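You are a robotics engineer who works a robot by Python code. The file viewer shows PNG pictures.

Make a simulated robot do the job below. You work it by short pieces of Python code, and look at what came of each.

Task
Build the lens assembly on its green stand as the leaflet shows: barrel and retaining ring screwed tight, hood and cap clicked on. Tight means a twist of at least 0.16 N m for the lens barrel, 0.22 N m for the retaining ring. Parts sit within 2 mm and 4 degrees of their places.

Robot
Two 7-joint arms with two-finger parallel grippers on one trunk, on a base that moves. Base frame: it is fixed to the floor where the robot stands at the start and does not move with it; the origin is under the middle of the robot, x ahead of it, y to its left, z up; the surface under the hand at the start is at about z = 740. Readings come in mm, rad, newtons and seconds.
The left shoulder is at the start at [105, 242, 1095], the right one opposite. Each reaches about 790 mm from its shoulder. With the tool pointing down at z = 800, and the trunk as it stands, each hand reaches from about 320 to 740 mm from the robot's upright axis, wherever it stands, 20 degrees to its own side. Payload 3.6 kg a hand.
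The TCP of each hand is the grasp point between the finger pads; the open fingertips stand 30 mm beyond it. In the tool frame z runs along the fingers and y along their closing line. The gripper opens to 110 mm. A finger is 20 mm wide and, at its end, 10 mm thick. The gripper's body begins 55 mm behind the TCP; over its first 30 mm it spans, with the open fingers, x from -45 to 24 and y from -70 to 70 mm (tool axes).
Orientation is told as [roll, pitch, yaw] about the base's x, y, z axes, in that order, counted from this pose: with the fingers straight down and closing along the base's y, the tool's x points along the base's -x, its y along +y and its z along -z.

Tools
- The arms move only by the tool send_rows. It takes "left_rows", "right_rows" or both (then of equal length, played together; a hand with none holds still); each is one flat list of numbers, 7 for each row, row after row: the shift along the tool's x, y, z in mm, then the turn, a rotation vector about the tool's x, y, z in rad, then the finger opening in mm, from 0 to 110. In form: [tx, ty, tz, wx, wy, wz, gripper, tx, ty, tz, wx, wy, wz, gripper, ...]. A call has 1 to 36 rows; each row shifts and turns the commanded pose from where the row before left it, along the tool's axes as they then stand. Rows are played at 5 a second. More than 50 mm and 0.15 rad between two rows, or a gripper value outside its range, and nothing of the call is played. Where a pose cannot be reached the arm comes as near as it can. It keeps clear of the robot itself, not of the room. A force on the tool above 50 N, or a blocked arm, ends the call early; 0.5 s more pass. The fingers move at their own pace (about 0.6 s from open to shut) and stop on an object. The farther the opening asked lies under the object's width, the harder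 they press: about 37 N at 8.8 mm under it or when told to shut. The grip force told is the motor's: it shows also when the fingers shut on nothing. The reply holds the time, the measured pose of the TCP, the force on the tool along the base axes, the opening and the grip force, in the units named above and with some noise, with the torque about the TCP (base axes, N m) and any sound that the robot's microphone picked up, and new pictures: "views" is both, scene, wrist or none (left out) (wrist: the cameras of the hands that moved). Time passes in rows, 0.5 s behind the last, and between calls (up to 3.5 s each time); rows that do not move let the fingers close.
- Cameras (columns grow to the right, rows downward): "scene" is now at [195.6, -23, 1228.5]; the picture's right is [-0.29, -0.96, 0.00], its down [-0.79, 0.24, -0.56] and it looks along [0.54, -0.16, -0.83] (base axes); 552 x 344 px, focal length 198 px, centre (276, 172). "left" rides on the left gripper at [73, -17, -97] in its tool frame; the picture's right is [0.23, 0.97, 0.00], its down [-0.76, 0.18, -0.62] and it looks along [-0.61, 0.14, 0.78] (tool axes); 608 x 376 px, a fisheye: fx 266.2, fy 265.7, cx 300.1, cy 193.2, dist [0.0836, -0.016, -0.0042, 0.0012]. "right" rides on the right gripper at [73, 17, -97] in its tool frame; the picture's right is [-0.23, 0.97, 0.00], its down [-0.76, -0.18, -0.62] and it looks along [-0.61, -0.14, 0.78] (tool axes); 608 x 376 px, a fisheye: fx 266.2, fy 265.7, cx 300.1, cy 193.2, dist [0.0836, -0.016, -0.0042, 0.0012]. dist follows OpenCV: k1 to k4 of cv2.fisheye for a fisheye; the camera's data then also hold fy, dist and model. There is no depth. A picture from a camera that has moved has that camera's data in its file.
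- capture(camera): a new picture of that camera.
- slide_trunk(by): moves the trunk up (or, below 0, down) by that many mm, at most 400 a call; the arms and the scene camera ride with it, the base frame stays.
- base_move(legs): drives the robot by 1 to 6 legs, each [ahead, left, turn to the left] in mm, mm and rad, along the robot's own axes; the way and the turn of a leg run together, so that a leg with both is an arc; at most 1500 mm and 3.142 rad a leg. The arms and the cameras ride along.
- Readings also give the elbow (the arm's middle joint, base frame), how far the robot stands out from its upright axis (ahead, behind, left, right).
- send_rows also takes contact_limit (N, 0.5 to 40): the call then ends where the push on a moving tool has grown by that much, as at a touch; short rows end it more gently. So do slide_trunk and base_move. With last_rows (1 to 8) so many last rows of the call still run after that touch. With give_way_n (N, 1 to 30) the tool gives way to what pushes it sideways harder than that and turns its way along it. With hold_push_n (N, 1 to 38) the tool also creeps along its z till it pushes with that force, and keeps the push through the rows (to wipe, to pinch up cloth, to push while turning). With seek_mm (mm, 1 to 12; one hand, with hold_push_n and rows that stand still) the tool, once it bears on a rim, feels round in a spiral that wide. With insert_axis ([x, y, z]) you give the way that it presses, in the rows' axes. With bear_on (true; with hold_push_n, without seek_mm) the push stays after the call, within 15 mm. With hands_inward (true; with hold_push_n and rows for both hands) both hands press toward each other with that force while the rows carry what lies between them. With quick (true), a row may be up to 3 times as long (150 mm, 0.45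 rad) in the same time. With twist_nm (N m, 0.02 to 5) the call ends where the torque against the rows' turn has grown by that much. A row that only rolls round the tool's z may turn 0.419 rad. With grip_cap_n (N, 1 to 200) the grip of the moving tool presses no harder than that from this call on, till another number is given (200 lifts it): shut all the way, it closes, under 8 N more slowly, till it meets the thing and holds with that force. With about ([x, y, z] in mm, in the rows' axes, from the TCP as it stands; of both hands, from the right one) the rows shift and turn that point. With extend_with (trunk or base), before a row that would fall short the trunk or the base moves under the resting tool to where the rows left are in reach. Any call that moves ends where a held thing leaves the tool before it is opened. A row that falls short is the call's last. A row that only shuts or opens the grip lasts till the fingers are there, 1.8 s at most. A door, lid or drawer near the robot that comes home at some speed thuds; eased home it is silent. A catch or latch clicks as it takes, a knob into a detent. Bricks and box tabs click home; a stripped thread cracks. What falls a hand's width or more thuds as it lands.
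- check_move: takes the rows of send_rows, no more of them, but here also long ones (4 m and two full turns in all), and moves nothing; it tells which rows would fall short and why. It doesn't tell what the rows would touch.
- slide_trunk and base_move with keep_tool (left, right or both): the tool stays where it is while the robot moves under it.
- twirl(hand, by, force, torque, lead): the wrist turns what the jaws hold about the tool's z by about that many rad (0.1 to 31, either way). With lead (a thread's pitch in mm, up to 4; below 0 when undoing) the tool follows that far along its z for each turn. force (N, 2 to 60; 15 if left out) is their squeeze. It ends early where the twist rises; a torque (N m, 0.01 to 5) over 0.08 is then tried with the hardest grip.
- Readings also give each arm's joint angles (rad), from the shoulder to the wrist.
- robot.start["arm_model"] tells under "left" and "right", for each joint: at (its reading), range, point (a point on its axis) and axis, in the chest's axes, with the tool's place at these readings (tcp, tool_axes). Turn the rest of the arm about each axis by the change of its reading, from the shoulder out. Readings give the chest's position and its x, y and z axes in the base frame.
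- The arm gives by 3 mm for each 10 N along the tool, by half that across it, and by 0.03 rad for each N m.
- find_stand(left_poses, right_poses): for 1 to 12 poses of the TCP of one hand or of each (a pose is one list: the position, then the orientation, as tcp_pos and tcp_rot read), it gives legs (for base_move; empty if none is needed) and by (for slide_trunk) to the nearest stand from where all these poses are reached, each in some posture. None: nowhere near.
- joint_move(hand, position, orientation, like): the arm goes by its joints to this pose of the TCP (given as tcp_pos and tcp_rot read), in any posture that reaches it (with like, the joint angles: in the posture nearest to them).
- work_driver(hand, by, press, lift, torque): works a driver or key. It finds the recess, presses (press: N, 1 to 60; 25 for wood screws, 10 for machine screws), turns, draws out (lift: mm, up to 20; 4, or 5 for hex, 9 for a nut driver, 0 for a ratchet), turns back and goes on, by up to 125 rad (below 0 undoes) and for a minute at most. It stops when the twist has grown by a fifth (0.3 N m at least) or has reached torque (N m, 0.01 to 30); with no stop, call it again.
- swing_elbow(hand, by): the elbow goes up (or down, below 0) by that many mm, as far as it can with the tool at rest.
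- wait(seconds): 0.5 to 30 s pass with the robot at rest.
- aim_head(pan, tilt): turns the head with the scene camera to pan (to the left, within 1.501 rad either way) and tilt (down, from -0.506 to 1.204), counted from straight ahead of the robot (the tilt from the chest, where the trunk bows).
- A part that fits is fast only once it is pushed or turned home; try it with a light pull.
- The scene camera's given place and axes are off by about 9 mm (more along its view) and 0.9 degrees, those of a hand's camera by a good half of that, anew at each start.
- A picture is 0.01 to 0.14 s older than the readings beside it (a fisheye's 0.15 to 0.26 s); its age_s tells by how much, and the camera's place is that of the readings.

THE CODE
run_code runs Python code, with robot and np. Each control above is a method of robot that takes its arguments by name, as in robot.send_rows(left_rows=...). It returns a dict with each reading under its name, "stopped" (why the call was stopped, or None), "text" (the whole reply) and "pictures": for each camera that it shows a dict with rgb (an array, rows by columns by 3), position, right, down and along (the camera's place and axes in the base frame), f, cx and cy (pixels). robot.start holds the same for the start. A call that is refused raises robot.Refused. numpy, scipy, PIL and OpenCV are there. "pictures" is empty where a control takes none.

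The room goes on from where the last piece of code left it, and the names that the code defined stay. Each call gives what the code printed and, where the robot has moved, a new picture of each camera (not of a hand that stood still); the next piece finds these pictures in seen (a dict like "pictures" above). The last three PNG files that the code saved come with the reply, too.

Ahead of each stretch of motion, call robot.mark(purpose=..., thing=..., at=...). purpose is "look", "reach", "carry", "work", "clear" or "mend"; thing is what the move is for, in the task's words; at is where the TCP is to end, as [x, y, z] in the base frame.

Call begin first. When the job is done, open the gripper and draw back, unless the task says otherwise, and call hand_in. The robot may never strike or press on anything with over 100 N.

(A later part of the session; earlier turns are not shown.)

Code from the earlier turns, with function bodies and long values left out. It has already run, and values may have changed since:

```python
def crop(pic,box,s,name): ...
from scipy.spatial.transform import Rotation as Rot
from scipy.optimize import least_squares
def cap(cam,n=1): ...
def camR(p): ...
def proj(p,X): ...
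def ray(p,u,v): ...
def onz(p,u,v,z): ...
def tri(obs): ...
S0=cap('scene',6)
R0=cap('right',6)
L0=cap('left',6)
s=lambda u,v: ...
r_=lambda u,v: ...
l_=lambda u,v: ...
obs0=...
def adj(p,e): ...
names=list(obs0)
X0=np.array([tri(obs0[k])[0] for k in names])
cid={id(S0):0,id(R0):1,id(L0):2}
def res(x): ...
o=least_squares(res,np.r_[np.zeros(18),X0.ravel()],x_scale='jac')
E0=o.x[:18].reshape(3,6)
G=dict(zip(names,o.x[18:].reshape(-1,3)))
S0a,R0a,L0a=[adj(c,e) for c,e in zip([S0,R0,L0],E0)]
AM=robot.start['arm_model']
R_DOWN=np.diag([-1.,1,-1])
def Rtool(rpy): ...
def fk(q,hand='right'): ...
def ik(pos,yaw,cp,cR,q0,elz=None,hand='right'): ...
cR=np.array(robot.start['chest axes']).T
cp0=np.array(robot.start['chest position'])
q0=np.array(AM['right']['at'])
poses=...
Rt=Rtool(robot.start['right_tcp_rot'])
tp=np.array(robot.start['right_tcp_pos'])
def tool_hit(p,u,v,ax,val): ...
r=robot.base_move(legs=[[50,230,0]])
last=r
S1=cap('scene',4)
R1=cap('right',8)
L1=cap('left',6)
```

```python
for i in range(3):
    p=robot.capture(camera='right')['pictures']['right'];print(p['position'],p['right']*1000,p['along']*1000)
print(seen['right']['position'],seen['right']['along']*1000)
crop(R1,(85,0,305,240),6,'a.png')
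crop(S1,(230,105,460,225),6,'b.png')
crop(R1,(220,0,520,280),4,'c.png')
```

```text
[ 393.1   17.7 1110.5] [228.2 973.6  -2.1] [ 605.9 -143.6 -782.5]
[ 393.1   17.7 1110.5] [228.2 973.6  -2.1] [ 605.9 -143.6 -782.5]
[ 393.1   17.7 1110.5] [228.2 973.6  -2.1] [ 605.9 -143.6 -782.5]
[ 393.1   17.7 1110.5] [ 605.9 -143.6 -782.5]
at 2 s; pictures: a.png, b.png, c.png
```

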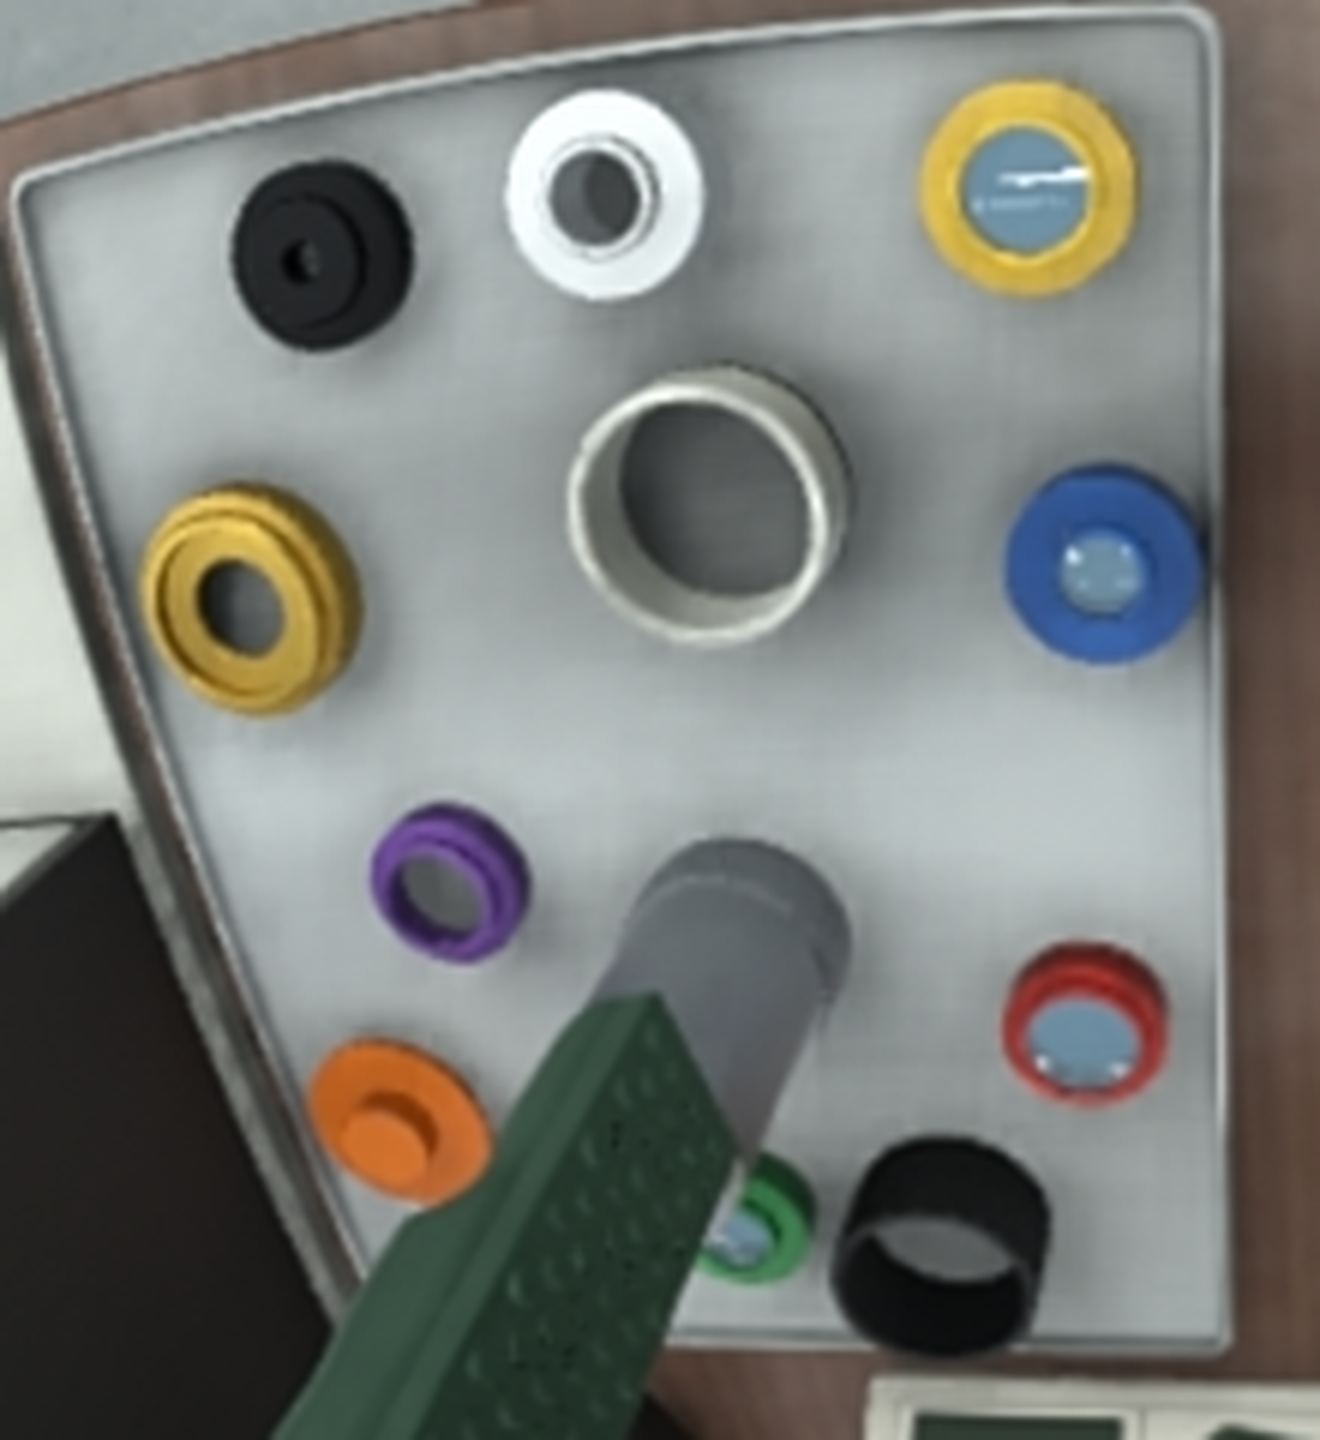

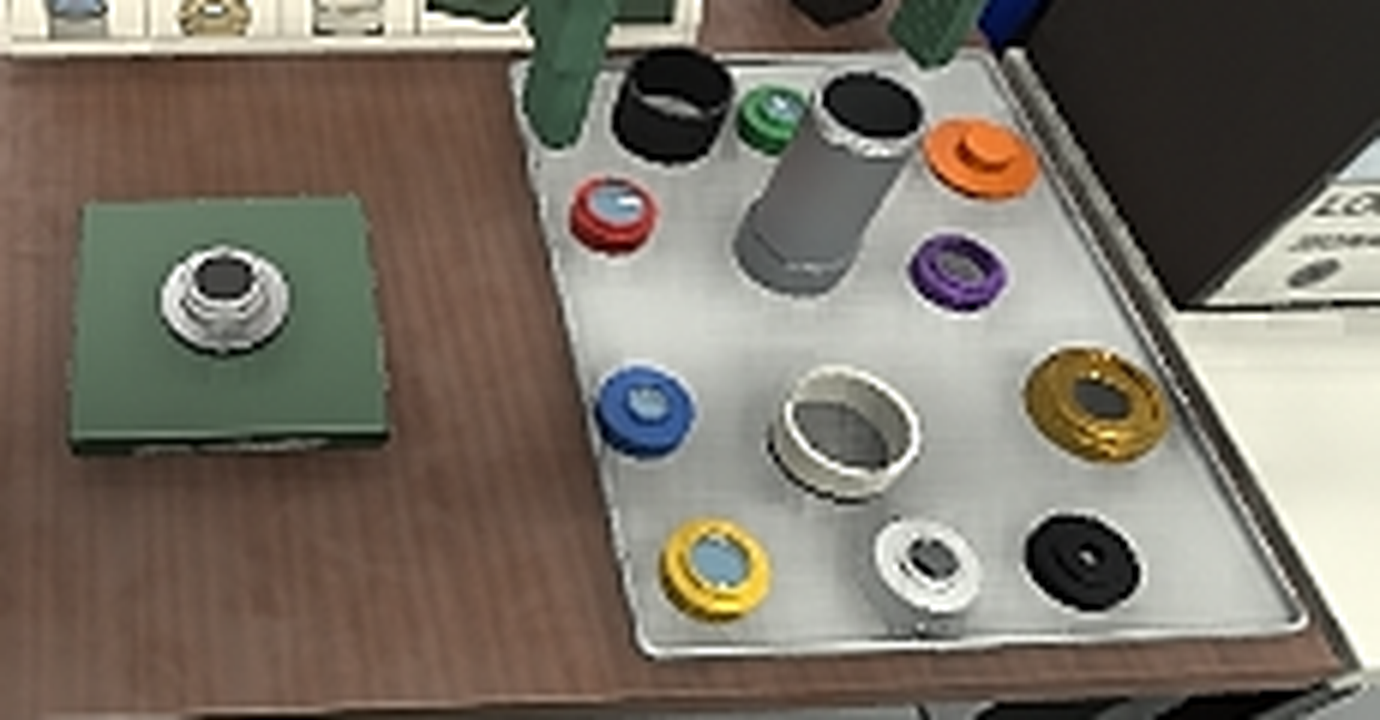

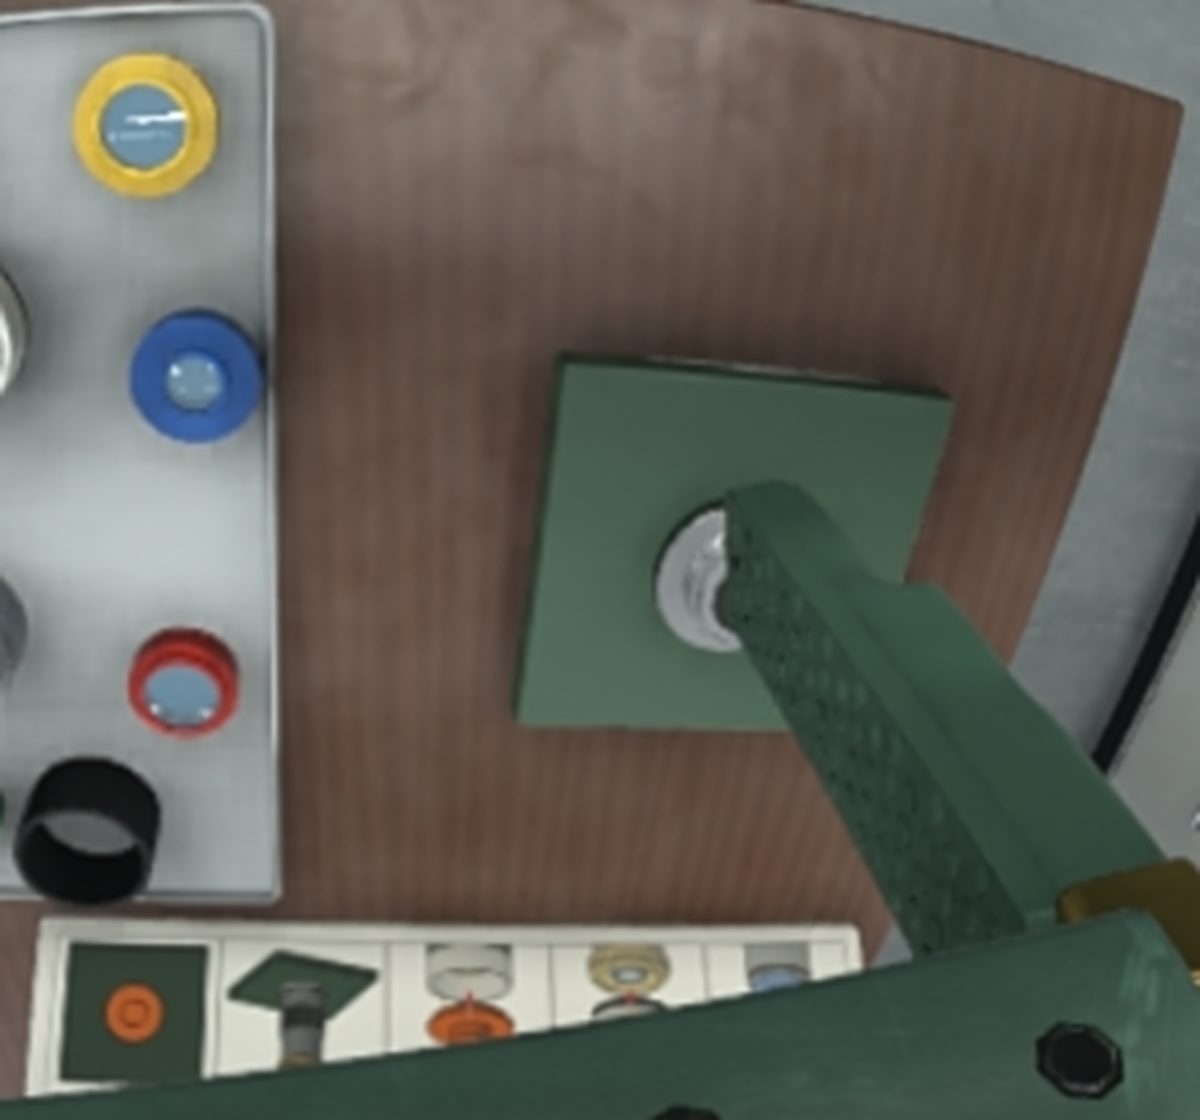

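```python
r1=lambda u,v:(R1,85+u/6,v/6); s1=lambda u,v:(S1,230+u/6,105+v/6); r1c=lambda u,v:(R1,220+u/4,v/4)
obs={k:list(v) for k,v in obs0.items()}
add={'mount':[s1(224,275)],'blue':[r1(1102,572),s1(647,402)],'red':[r1(1083,1043),s1(617,202)],'purple':[r1(440,893),s1(962,264)],
'orange':[r1(383,1146),s1(990,142)],'barrel':[s1(871,106)],'green':[r1(736,1238),s1(787,102)],'hood':[r1(698,513),s1(852,421)],
'yellow':[r1(1025,189),s1(718,560)],'white':[r1(595,198),s1(931,556)],'black':[r1(301,261)],'gold':[r1(241,608),s1(1102,399)],
'st_nl':[r1c(953,400),s1(69,437)],'st_nr':[r1c(567,362),s1(389,430)],'st_fl':[s1(85,203)],'st_fr':[r1c(522,724),s1(357,197)],
'leaf_l':[r1c(858,927)],'leaf_r':[r1c(42,920)],'tray_nl':[],'tray_fl':[r1(1227,1345)]}
for k in add: obs[k]+=add[k]
obs['ring']=[r1(934,1288),s1(680,82),s(664,88)]
del obs['tray_nl'],obs['tray_fl']
for p,c in [(S0,0),(S1,0),(R0,1),(R1,1),(L0,2),(L1,2)]: p['cid']=c
def BA(obs):
    names=list(obs); X0=np.array([tri(obs[k])[0] for k in names])
    V=[]
    for k in names:
        for p,u,v in obs[k]:
            if not any(p is w for w in V): V.append(p)
    vi={id(p):i for i,p in enumerate(V)};nv=len(V)
    def res(x):
        E=x[:18].reshape(3,6);D=x[18:18+6*nv].reshape(-1,6);X=x[18+6*nv:].reshape(-1,3)
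        C=[adj(p,E[p['cid']]+d) for p,d in zip(V,D)];r=[]
        for k,Xk in zip(names,X):
            for p,u,v in obs[k]: r+=list((proj(C[vi[id(p)]],Xk)[0]-[u,v])/0.35)
        r+=list(E[0]/[5,5,8,.009,.009,.009])+list(E[1]/[3,3,4,.005,.005,.005])+list(E[2]/[3,3,4,.005,.005,.005])
        r+=list((D/[.6,.6,.6,.0015,.0015,.0015]).ravel())
        g=dict(zip(names,X))
        r+=[(g[a][2]-g['st_nl'][2])/.3 for a in ['st_nr','st_fl','st_fr']]+[(g['leaf_l'][2]-g['leaf_r'][2])/.5]
        return np.array(r)
    o=least_squares(res,np.r_[np.zeros(18+6*nv),X0.ravel()],x_scale='jac',loss='soft_l1',f_scale=2)
    sd=np.sqrt(np.diag(np.linalg.inv(o.jac.T@o.jac)))
    print(o.x[:18].reshape(3,6),sd[6:12],o.cost)
    return o.x[:18].reshape(3,6),dict(zip(names,o.x[18+6*nv:].reshape(-1,3)))
E1,G=BA(obs)
for k in G: print(k,G[k].round(1))
R0a=adj(R0,E1[1]);R1a=adj(R1,E1[1]);S1a=adj(S1,E1[0]);S0a=adj(S0,E1[0])
for u,v,ax,val in [(963,296,1,55),(966,372,1,55),(1075,572,1,55),(1140,560,1,55),(466,398,1,-55),(500,460,1,-55),(420,662,1,-55),(325,670,1,-55),(1213,545,2,-55),(240,676,2,-55)]:
    print((u,v),tool_hit(R0a,u/2.4,v/2.4,ax,val).round(1))
def dia(p,a,b,z): return np.linalg.norm(onz(p,*a[1:],z)-onz(p,*b[1:],z))
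print('red',dia(R1a,r1(1003,1025),r1(1169,1025),755),'yellow',dia(R1a,r1(920,188),r1(1138,188),757),'blue',dia(R1a,r1(1005,565),r1(1202,565),757),'hood',dia(R1a,r1(568,513),r1(830,513),770),'barrel',dia(R0a,r_(428,620),r_(583,600),755),dia(R0a,r_(476,780),r_(632,765),848))
```

```text
[[-0.771  4.437  1.197 -0.012 -0.001 -0.01 ]
 [-0.848 -0.951  5.74   0.005 -0.001 -0.001]
 [ 0.374  2.808 -5.518 -0.006 -0.003 -0.002]] [2.164 2.263 3.429 0.004 0.003 0.003] 46.8096506099526
mount [601.9 126.  780.9]
blue [490.9 -50.3 758. ]
red [612.  -92.4 756.7]
purple [ 524.4 -247.6  754.5]
orange [ 591.  -305.9  763.3]
barrel [ 564.1 -174.2  846. ]
green [ 650.7 -214.2  760.3]
hood [ 451.  -131.6  764.9]
yellow [407.  -42.3 759.1]
white [ 380.1 -126.4  766.8]
black [ 365.5 -203.1  756.1]
gold [ 434.5 -262.2  754.2]
st_nl [548.  214.3 756.9]
st_nr [511.3  71.9 756.8]
st_fl [691.6 180.1 756.9]
st_fr [655.6  37.1 756.8]
leaf_l [837.2 202.5 744.3]
leaf_r [ 730.3 -204.9  744.3]
ring [ 670.6 -154.2  774.4]
(963, 296) [ 8.1 55.  33.2]
(966, 372) [-10.8  55.   32.3]
(1075, 572) [-11.7  55.  -28.6]
(1140, 560) [  7.1  55.  -43.4]
(466, 398) [ 13.2 -55.   23.9]
(500, 460) [ -5.  -55.   24.3]
(420, 662) [ -5.1 -55.  -32.6]
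(325, 670) [ 13.2 -55.  -47.1]
(1213, 545) [ 22.1  54.1 -55. ]
(240, 676) [ 22.9 -58.7 -55. ]
red 44.132028978179385 yellow 44.58421534689802 blue 43.91952345034235 hood 60.14967207274929 barrel 60.007554488874824 50.04493834934864
at 2 s; pictures: none, as the robot has not moved
```

```python
class H: pass
C=H(); C.p=np.array([466.6,0.3,1014.4]); C.R=Rtool([0,0,-0.002]); C.g=110.
def yaw_of(R): return Rot.from_matrix(R@R_DOWN.T).as_euler('xyz')[2]
C.yaw=-0.002
LOG=[]
def mkpath(wps,v=42,acc=16,blend=35,w=0.14,vend=0):
    # wps: (x,y,z,yaw,grip); rounded corners, eased speed; returns poses, one per row
    Pn=[np.r_[C.p,C.yaw,C.g]]+[np.array(a,float) for a in wps]
    sc=np.array([1,1,1,0,0.]);pts=[Pn[0]]
    for i in range(1,len(Pn)-1):
        a,b,c=Pn[i-1:i+2];la=np.linalg.norm((b-a)*sc)+1e-9;lc=np.linalg.norm((c-b)*sc)+1e-9
        d=min(blend,la*(.8 if i==1 else .5),lc*(.8 if i==len(Pn)-2 else .5));A=b+(a-b)*d/la;B=b+(c-b)*d/lc
        pts+=[(1-t)**2*A+2*t*(1-t)*b+t*t*B for t in np.linspace(0,1,15)]
    pts.append(Pn[-1]);pts=np.array(pts);d=np.diff(pts,axis=0)
    ds=np.maximum(np.linalg.norm(d[:,:3],axis=1),np.abs(d[:,3])*v/w)+1e-6;S=np.r_[0,np.cumsum(ds)];L=S[-1]
    ss=np.linspace(0,L,2001);m=(ss[1:]+ss[:-1])/2;vel=np.minimum(v,np.minimum(np.sqrt(2*acc*m),np.sqrt(2*acc*.7*(L-m))))
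    T=np.r_[0,np.cumsum(np.diff(ss)/vel)];n=max(1,int(np.ceil(T[-1])));sk=np.interp(np.linspace(0,T[-1],n+1)[1:],T,ss)
    return np.array([np.interp(sk,S,pts[:,j]) for j in range(5)]).T
TILT=np.zeros(3)
def Rcmd(yaw): return Rot.from_rotvec(TILT).as_matrix()@Rtool([0,0,yaw])
def mkrows(path):
    p,R=C.p.copy(),C.R.copy();rows=[]
    e=Rot.from_matrix(C.R@Rcmd(C.yaw).T).as_rotvec();n=len(path)
    for i,a in enumerate(path):
        R2=Rot.from_rotvec(e*(1-(i+1)/n)).as_matrix()@Rcmd(a[3])
        rows+=[*(R.T@(a[:3]-p)),*Rot.from_matrix(R.T@R2).as_rotvec(),float(np.clip(a[4],0,110))];p,R=a[:3],R2
    return [float(x) for x in rows]
def brief(r):
    print('t',r['clock'],'stop',r['stopped'],'tcp',r['right_tcp_pos'],r['right_tcp_rot'],'cmd',C.p.round(1),round(C.yaw,3),'\n  F',r['right_force'],'M',r['right_moment'],'open',r['right_opening'],r['right_grasp_force'],'q',r['right_joint angles'],'el',r['right_elbow'],'chest',r['chest position'])
    known=('clock','left_','right_tcp','right_force:','right_moment:','right_opening','right_grasp','right_joint','right_elbow','trunk','robot x','stands','chest','head')
    for l in r['text'].split('\n'):
        if not l.startswith(known): print('  >>',l)
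def sync(r,rot=False):
    C.p=np.array(r['right_tcp_pos'],float)
    if rot:
        y=r['right_tcp_rot'][2];C.yaw=y+2*np.pi*round((C.yaw-y)/(2*np.pi));C.R=Rcmd(C.yaw)
def go(wps,hold=0,quiet=False,kw={},**a):
    global last
    path=mkpath(wps,**a);rows=mkrows(path)+[0,0,0,0,0,0,float(path[-1][4])]*hold
    r=robot.send_rows(right_rows=rows,**kw);last=r
    C.p=path[-1][:3].copy();C.yaw=path[-1][3];C.R=Rcmd(C.yaw);C.g=path[-1][4]
    if r['stopped']: sync(r)
    LOG.append((C.p.copy(),C.yaw,{k:v for k,v in r.items() if k!='pictures'}))
    if not quiet or r['stopped']: brief(r)
    return r
VIEWS=[]
def view(n=6):
    p=cap('right',n);p.pop('ims');p.pop('r');p['cid']=1;p['tcp']=np.array(last['right_tcp_pos']);p['rot']=np.array(last['right_tcp_rot']);p['q']=np.array(last['right_joint angles']);p['cmd']=C.p.copy();p['cmdR']=C.R.copy();p['open']=last['right_opening'];p['chest']=np.array(last['chest position']);p['chestR']=np.array(last['chest axes']).T
    VIEWS.append(p);return p
path=mkpath([(612,-92,905,-1.8,62),(612,-92,775,-1.8,62)])
print(len(path));print(robot.check_move(right_rows=mkrows(path))['text'])
def enh(p,box,s,name,gam=0.6):
    im=(255*(p['rgb']/255.)**gam).astype(np.uint8);crop(im,box,s,name)
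enh(R1,(90,150,230,330),7,'a.png');enh(R1,(370,105,560,305),7,'b.png')
```

```text
19
every row is in reach
at 2 s; pictures: scene, a.png, b.png
```

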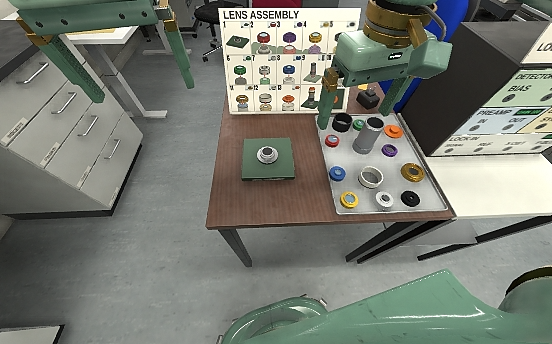

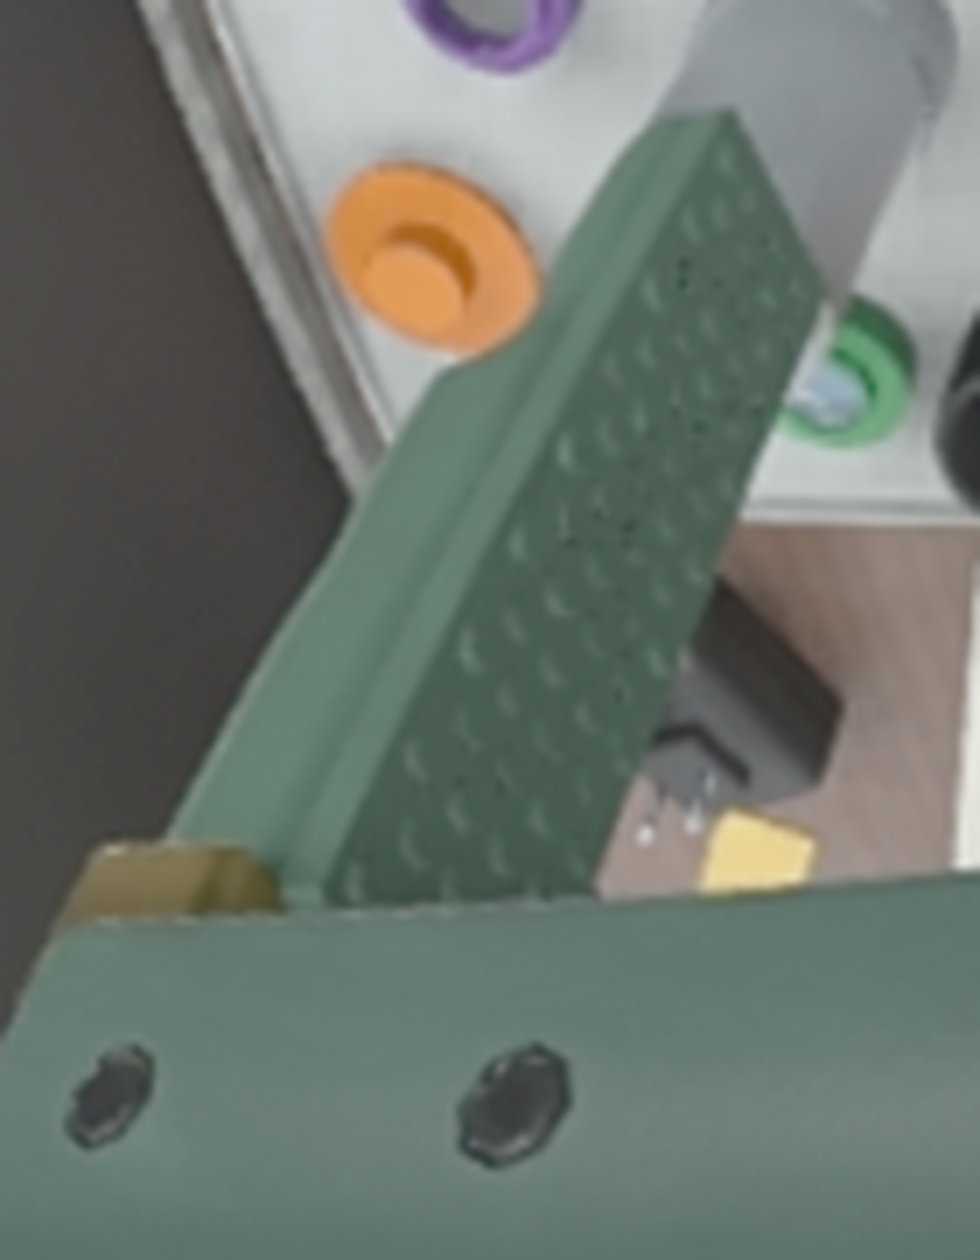

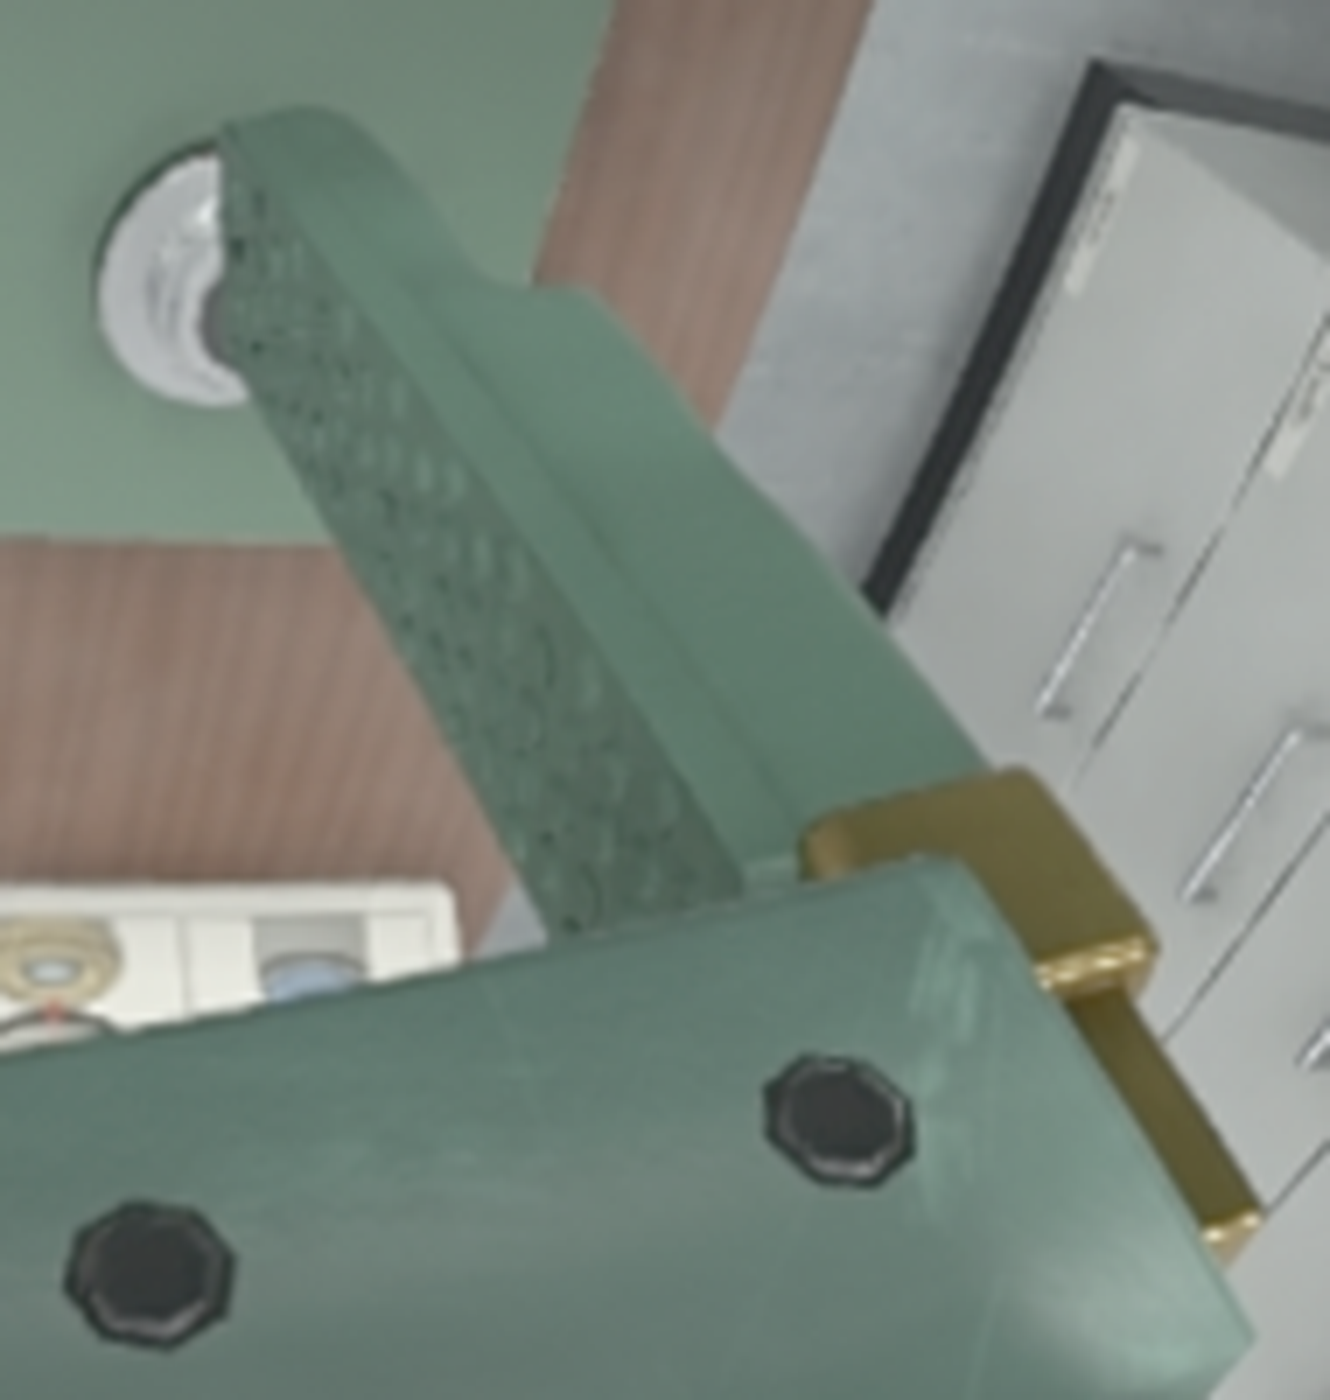

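```python
robot.mark(purpose='reach',thing='red lens',at=[612,-92,775])
go([(565,-50,935,-1.2,76)])
V2=view()
go([(611,-90,885,-1.8,60)])
V3=view()
crop(V2,(0,0,608,300),2.5,'a.png');crop(V3,(0,0,608,300),2.5,'b.png')
```

```text
t 5.4 stop None tcp [564.1, -51.4, 934.8] [-0.001, -0.001, -1.199] cmd [565. -50. 935.] -1.2 
  F [-0.3, -0.8, -0.4] M [0.03, -0.02, 0.02] open 77.8 0.2 q [1.765, 0.951, -1.417, 1.829, -2.274, 2.089, -1.78] el [358.2, -248.4, 1092.9] chest [135.8, 228.1, 1099.9]
  >> right joints allow a turn about the tool's z of: [5.061, -1.222]
t 7.4 stop None tcp [610.4, -91.2, 884.4] [0.0, 0.003, -1.803] cmd [611. -90. 885.] -1.8 
  F [-0.4, 0.0, -1.1] M [0.0, 0.0, 0.02] open 60.8 0.1 q [1.621, 0.915, -1.361, 1.588, -2.346, 1.997, -1.342] el [362.9, -243.4, 1061.6] chest [135.6, 228.1, 1099.9]
  >> right joints allow a turn about the tool's z of: [4.538, -1.745]
at 7 s; pictures: scene, right, a.png, b.png
```

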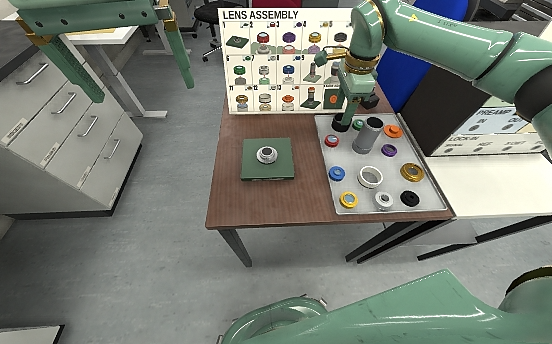

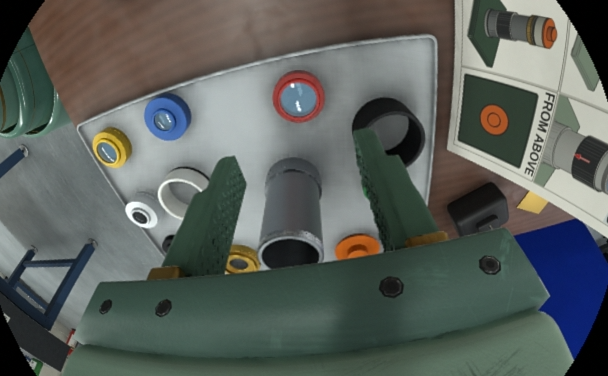

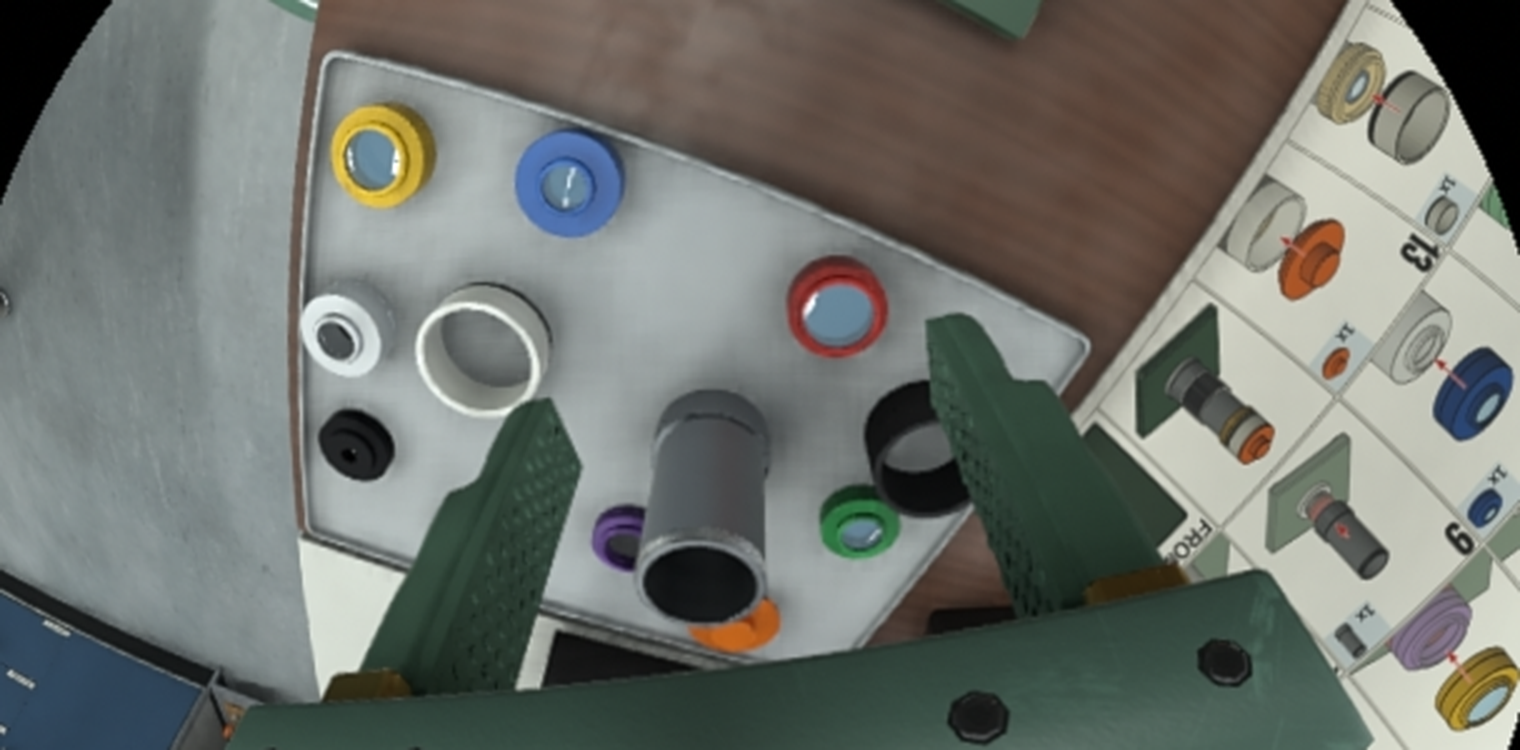

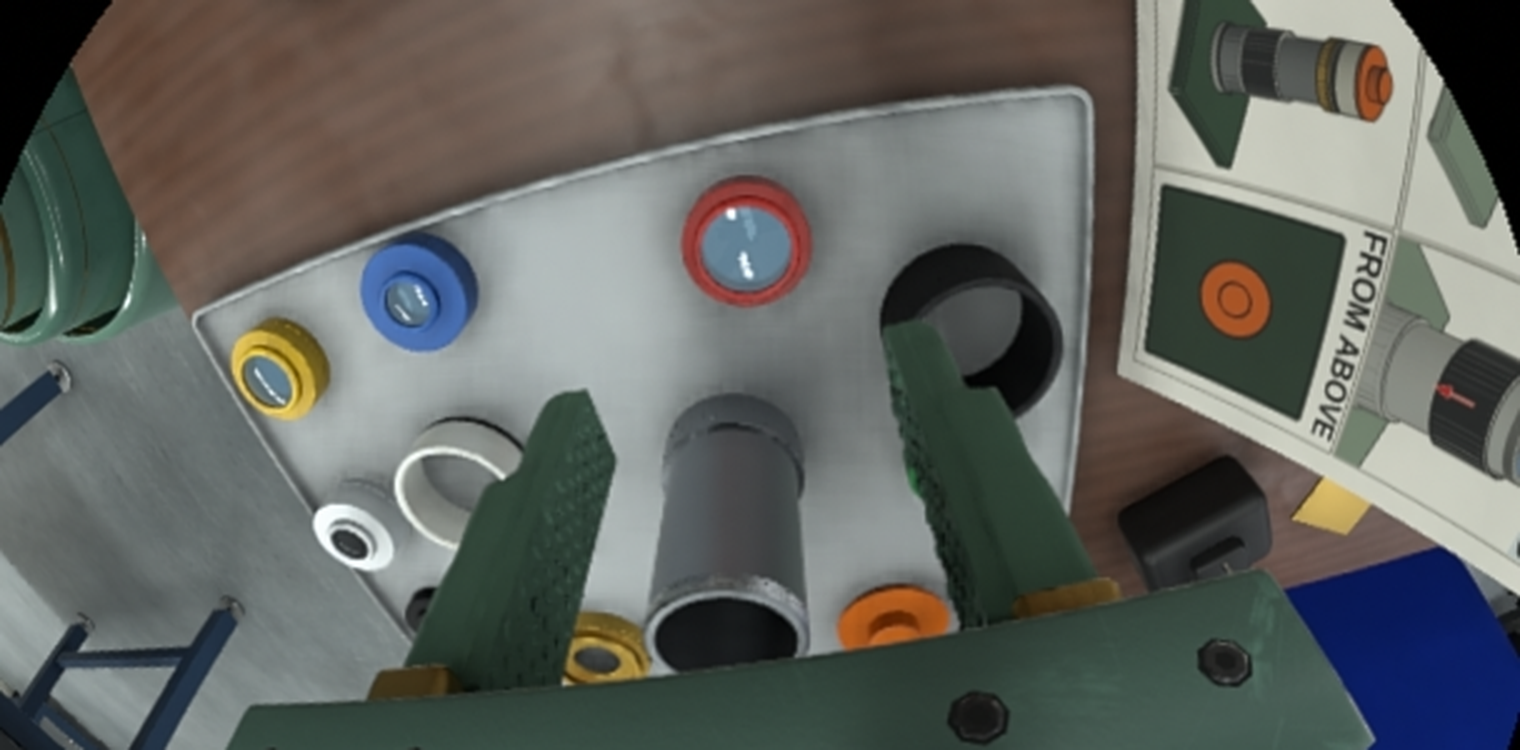

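```python
v2=lambda u,v:(V2,u/2.5,v/2.5);v3=lambda u,v:(V3,u/2.5,v/2.5)
add={'blue':[v2(567,187),v3(409,299)],'red':[v2(837,315),v3(746,246)],'yellow':[v2(374,159),v3(268,379)],'white':[v2(336,340),v3(349,540)],'black':[v2(349,453)],'hood':[v2(477,358)],'green':[v2(861,533)],'barrel':[v2(700,582)],'st_fr':[v2(1023,36)]}
for k in add: obs[k]+=add[k]
R0['q']=np.array(AM['right']['at']);R1['q']=R0['q']
# given camera pose in the tool frame
Ts=[(Rtool(p['rot']).T@(p['position']-p['tcp']),camR(p)@Rtool(p['rot'])) for p in (R0,R1,V2,V3)]
for t in Ts: print(t[0],Rot.from_matrix(t[1]@Ts[0][1].T).as_rotvec()*1000)
for p in (V2,V3):
    pf,Rf,_=fk(p['q']);print('fk',p['chest']+p['chestR']@pf,Rot.from_matrix(p['chestR']@Rf@R_DOWN).as_euler('xyz')*1000,p['tcp'],p['cmd'])
CT=dict(R0);CT['position']=np.mean([t[0] for t in Ts],0);CT['right'],CT['down'],CT['along']=Rot.from_matrix([t[1] for t in Ts]).mean().as_matrix()
fa=lambda u,v:(90+u/7,150+v/7);fb=lambda u,v:(370+u/7,105+v/7)
tips=[(110,-1,1,fa(733,108)),(110,-1,-1,fa(826,292)),(110,1,1,fb(224,122)),(77.8,-1,1,(550/2.5,398/2.5)),(77.8,-1,-1,(582/2.5,465/2.5)),(77.8,1,1,(926/2.5,320/2.5)),(60.8,-1,1,(586/2.5,390/2.5)),(60.8,-1,-1,(616/2.5,459/2.5)),(60.8,1,1,(884/2.5,328/2.5))]
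lines=[(110,-1,-1,fa(596,875)),(110,-1,1,fa(326,895)),(110,1,-1,fb(330,545)),(110,1,-1,fb(551,935)),(110,1,1,fb(742,868))]
def fres(e,w,zt,dy):
    c=adj(CT,e);r=[]
    for op,sy,sx,uv in tips: r+=list((proj(c,[sx*w,sy*(op/2+dy),zt])[0]-uv)/.5)
    for op,sy,sx,uv in lines:
        d=ray(c,*uv);o=c['position'];r.append(((o+d*(sy*(op/2+dy)-o[1])/d[1])[0]-sx*w)/.4)
    return r+[dy/.3]
def BA(obs):
    names=list(obs); X0=np.array([tri(obs[k])[0] for k in names])
    V=[]
    for k in names:
        for p,u,v in obs[k]:
            if not any(p is w for w in V): V.append(p)
    nv=len(V);per=[[(i,u,v) for i,k in enumerate(names) for p,u,v in obs[k] if p is w] for w in V];per=[np.array(a) for a in per]
    def res(x):
        E=x[:18].reshape(3,6);D=x[21:21+6*nv].reshape(-1,6);X=x[21+6*nv:].reshape(-1,3);r=[]
        for p,d,a in zip(V,D,per): r+=list(((proj(adj(p,E[p['cid']]+d),X[a[:,0].astype(int)])-a[:,1:])/.35).ravel())
        r+=list(E[0]/[5,5,8,.009,.009,.009])+list(E[1]/[3,3,4,.005,.005,.005])+list(E[2]/[3,3,4,.005,.005,.005])
        r+=list((D/[.6,.6,.6,.0015,.0015,.0015]).ravel())+fres(E[1],*x[18:21])
        g=dict(zip(names,X))
        r+=[(g[a][2]-g['st_nl'][2])/.3 for a in ['st_nr','st_fl','st_fr']]+[(g['leaf_l'][2]-g['leaf_r'][2])/.5]
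        return np.array(r)
    o=least_squares(res,np.r_[np.zeros(18),9,30,0,np.zeros(6*nv),X0.ravel()],x_scale='jac',loss='soft_l1',f_scale=2)
    sd=np.sqrt(np.diag(np.linalg.inv(o.jac.T@o.jac)))
    print(o.x[:18].reshape(3,6)*[1,1,1,1e3,1e3,1e3],sd[6:12],o.cost,o.x[18:21],np.round(fres(o.x[6:12],*o.x[18:21]),1))
    for p,d in zip(V,o.x[21:21+6*nv].reshape(-1,6)): p['d']=d
    return o.x[:18].reshape(3,6),dict(zip(names,o.x[21+6*nv:].reshape(-1,3)))
E1,G=BA(obs)
for k in G: print(k,G[k].round(1))
print(adj(CT,E1[1])['position'])
crop(np.rot90(V3['rgb'][0:205,445:608]).copy(),(0,0,205,163),6,'a.png')
crop(np.rot90(V2['rgb'][0:300,440:608]).copy(),(0,0,300,168),5,'b.png')
```

```text
[ 73.082  17.573 -96.2  ] [-0. -0.  0.]
[ 73.71   17.226 -96.353] [2.242 1.364 2.412]
[ 73.595  17.368 -95.691] [-0.501  0.97   4.475]
[ 73.711  15.419 -97.479] [4.184 0.516 0.112]
fk [563.283 -50.81  935.549] [   -2.351     1.702 -1198.691] [564.1 -51.4 934.8] [565. -50. 935.]
fk [609.43  -91.916 885.98 ] [    2.012     0.4   -1805.301] [610.4 -91.2 884.4] [611. -90. 885.]
[[ -2.564   4.074   2.757 -11.886  -1.095  -9.238]
 [  2.232  -0.302   6.193   5.393   0.268  -2.034]
 [  1.272   3.077  -4.308  -6.6    -2.004  -1.009]] [0.284 1.759 2.212 0.002 0.002 0.001] 81.75282641450114 [ 9.474 28.74   0.885] [-0.6 -0.2  0.6 -0.2 -1.2  0.7  0.4 -0.1  0.2  1.2 -0.3  0.2  0.5 -0.5
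  0.5  0.6 -0.2 -0.1 -0.3 -0.7 -3.4  0.3  1.3  3. ]
mount [601.8 127.3 782. ]
blue [491.5 -48.4 758.9]
red [610.1 -89.9 759.8]
purple [ 524.5 -244.4  755.8]
orange [ 590.7 -302.5  764.6]
barrel [ 564.1 -171.4  846.4]
green [ 650.3 -211.3  761.1]
hood [ 451.6 -129.   765.7]
yellow [407.8 -40.3 760.3]
white [ 380.9 -123.7  768.1]
black [ 366.3 -200.   757.8]
gold [ 435.  -259.   755.5]
st_nl [548.3 215.4 757.7]
st_nr [511.7  73.5 757.7]
st_fl [691.3 181.3 757.8]
st_fr [656.1  38.7 757.6]
leaf_l [836.1 203.3 745.5]
leaf_r [ 729.3 -202.   745.5]
ring [ 670.1 -151.7  775.5]
[ 69.487  18.242 -91.4  ]
at 7 s; pictures: a.png, b.png
```

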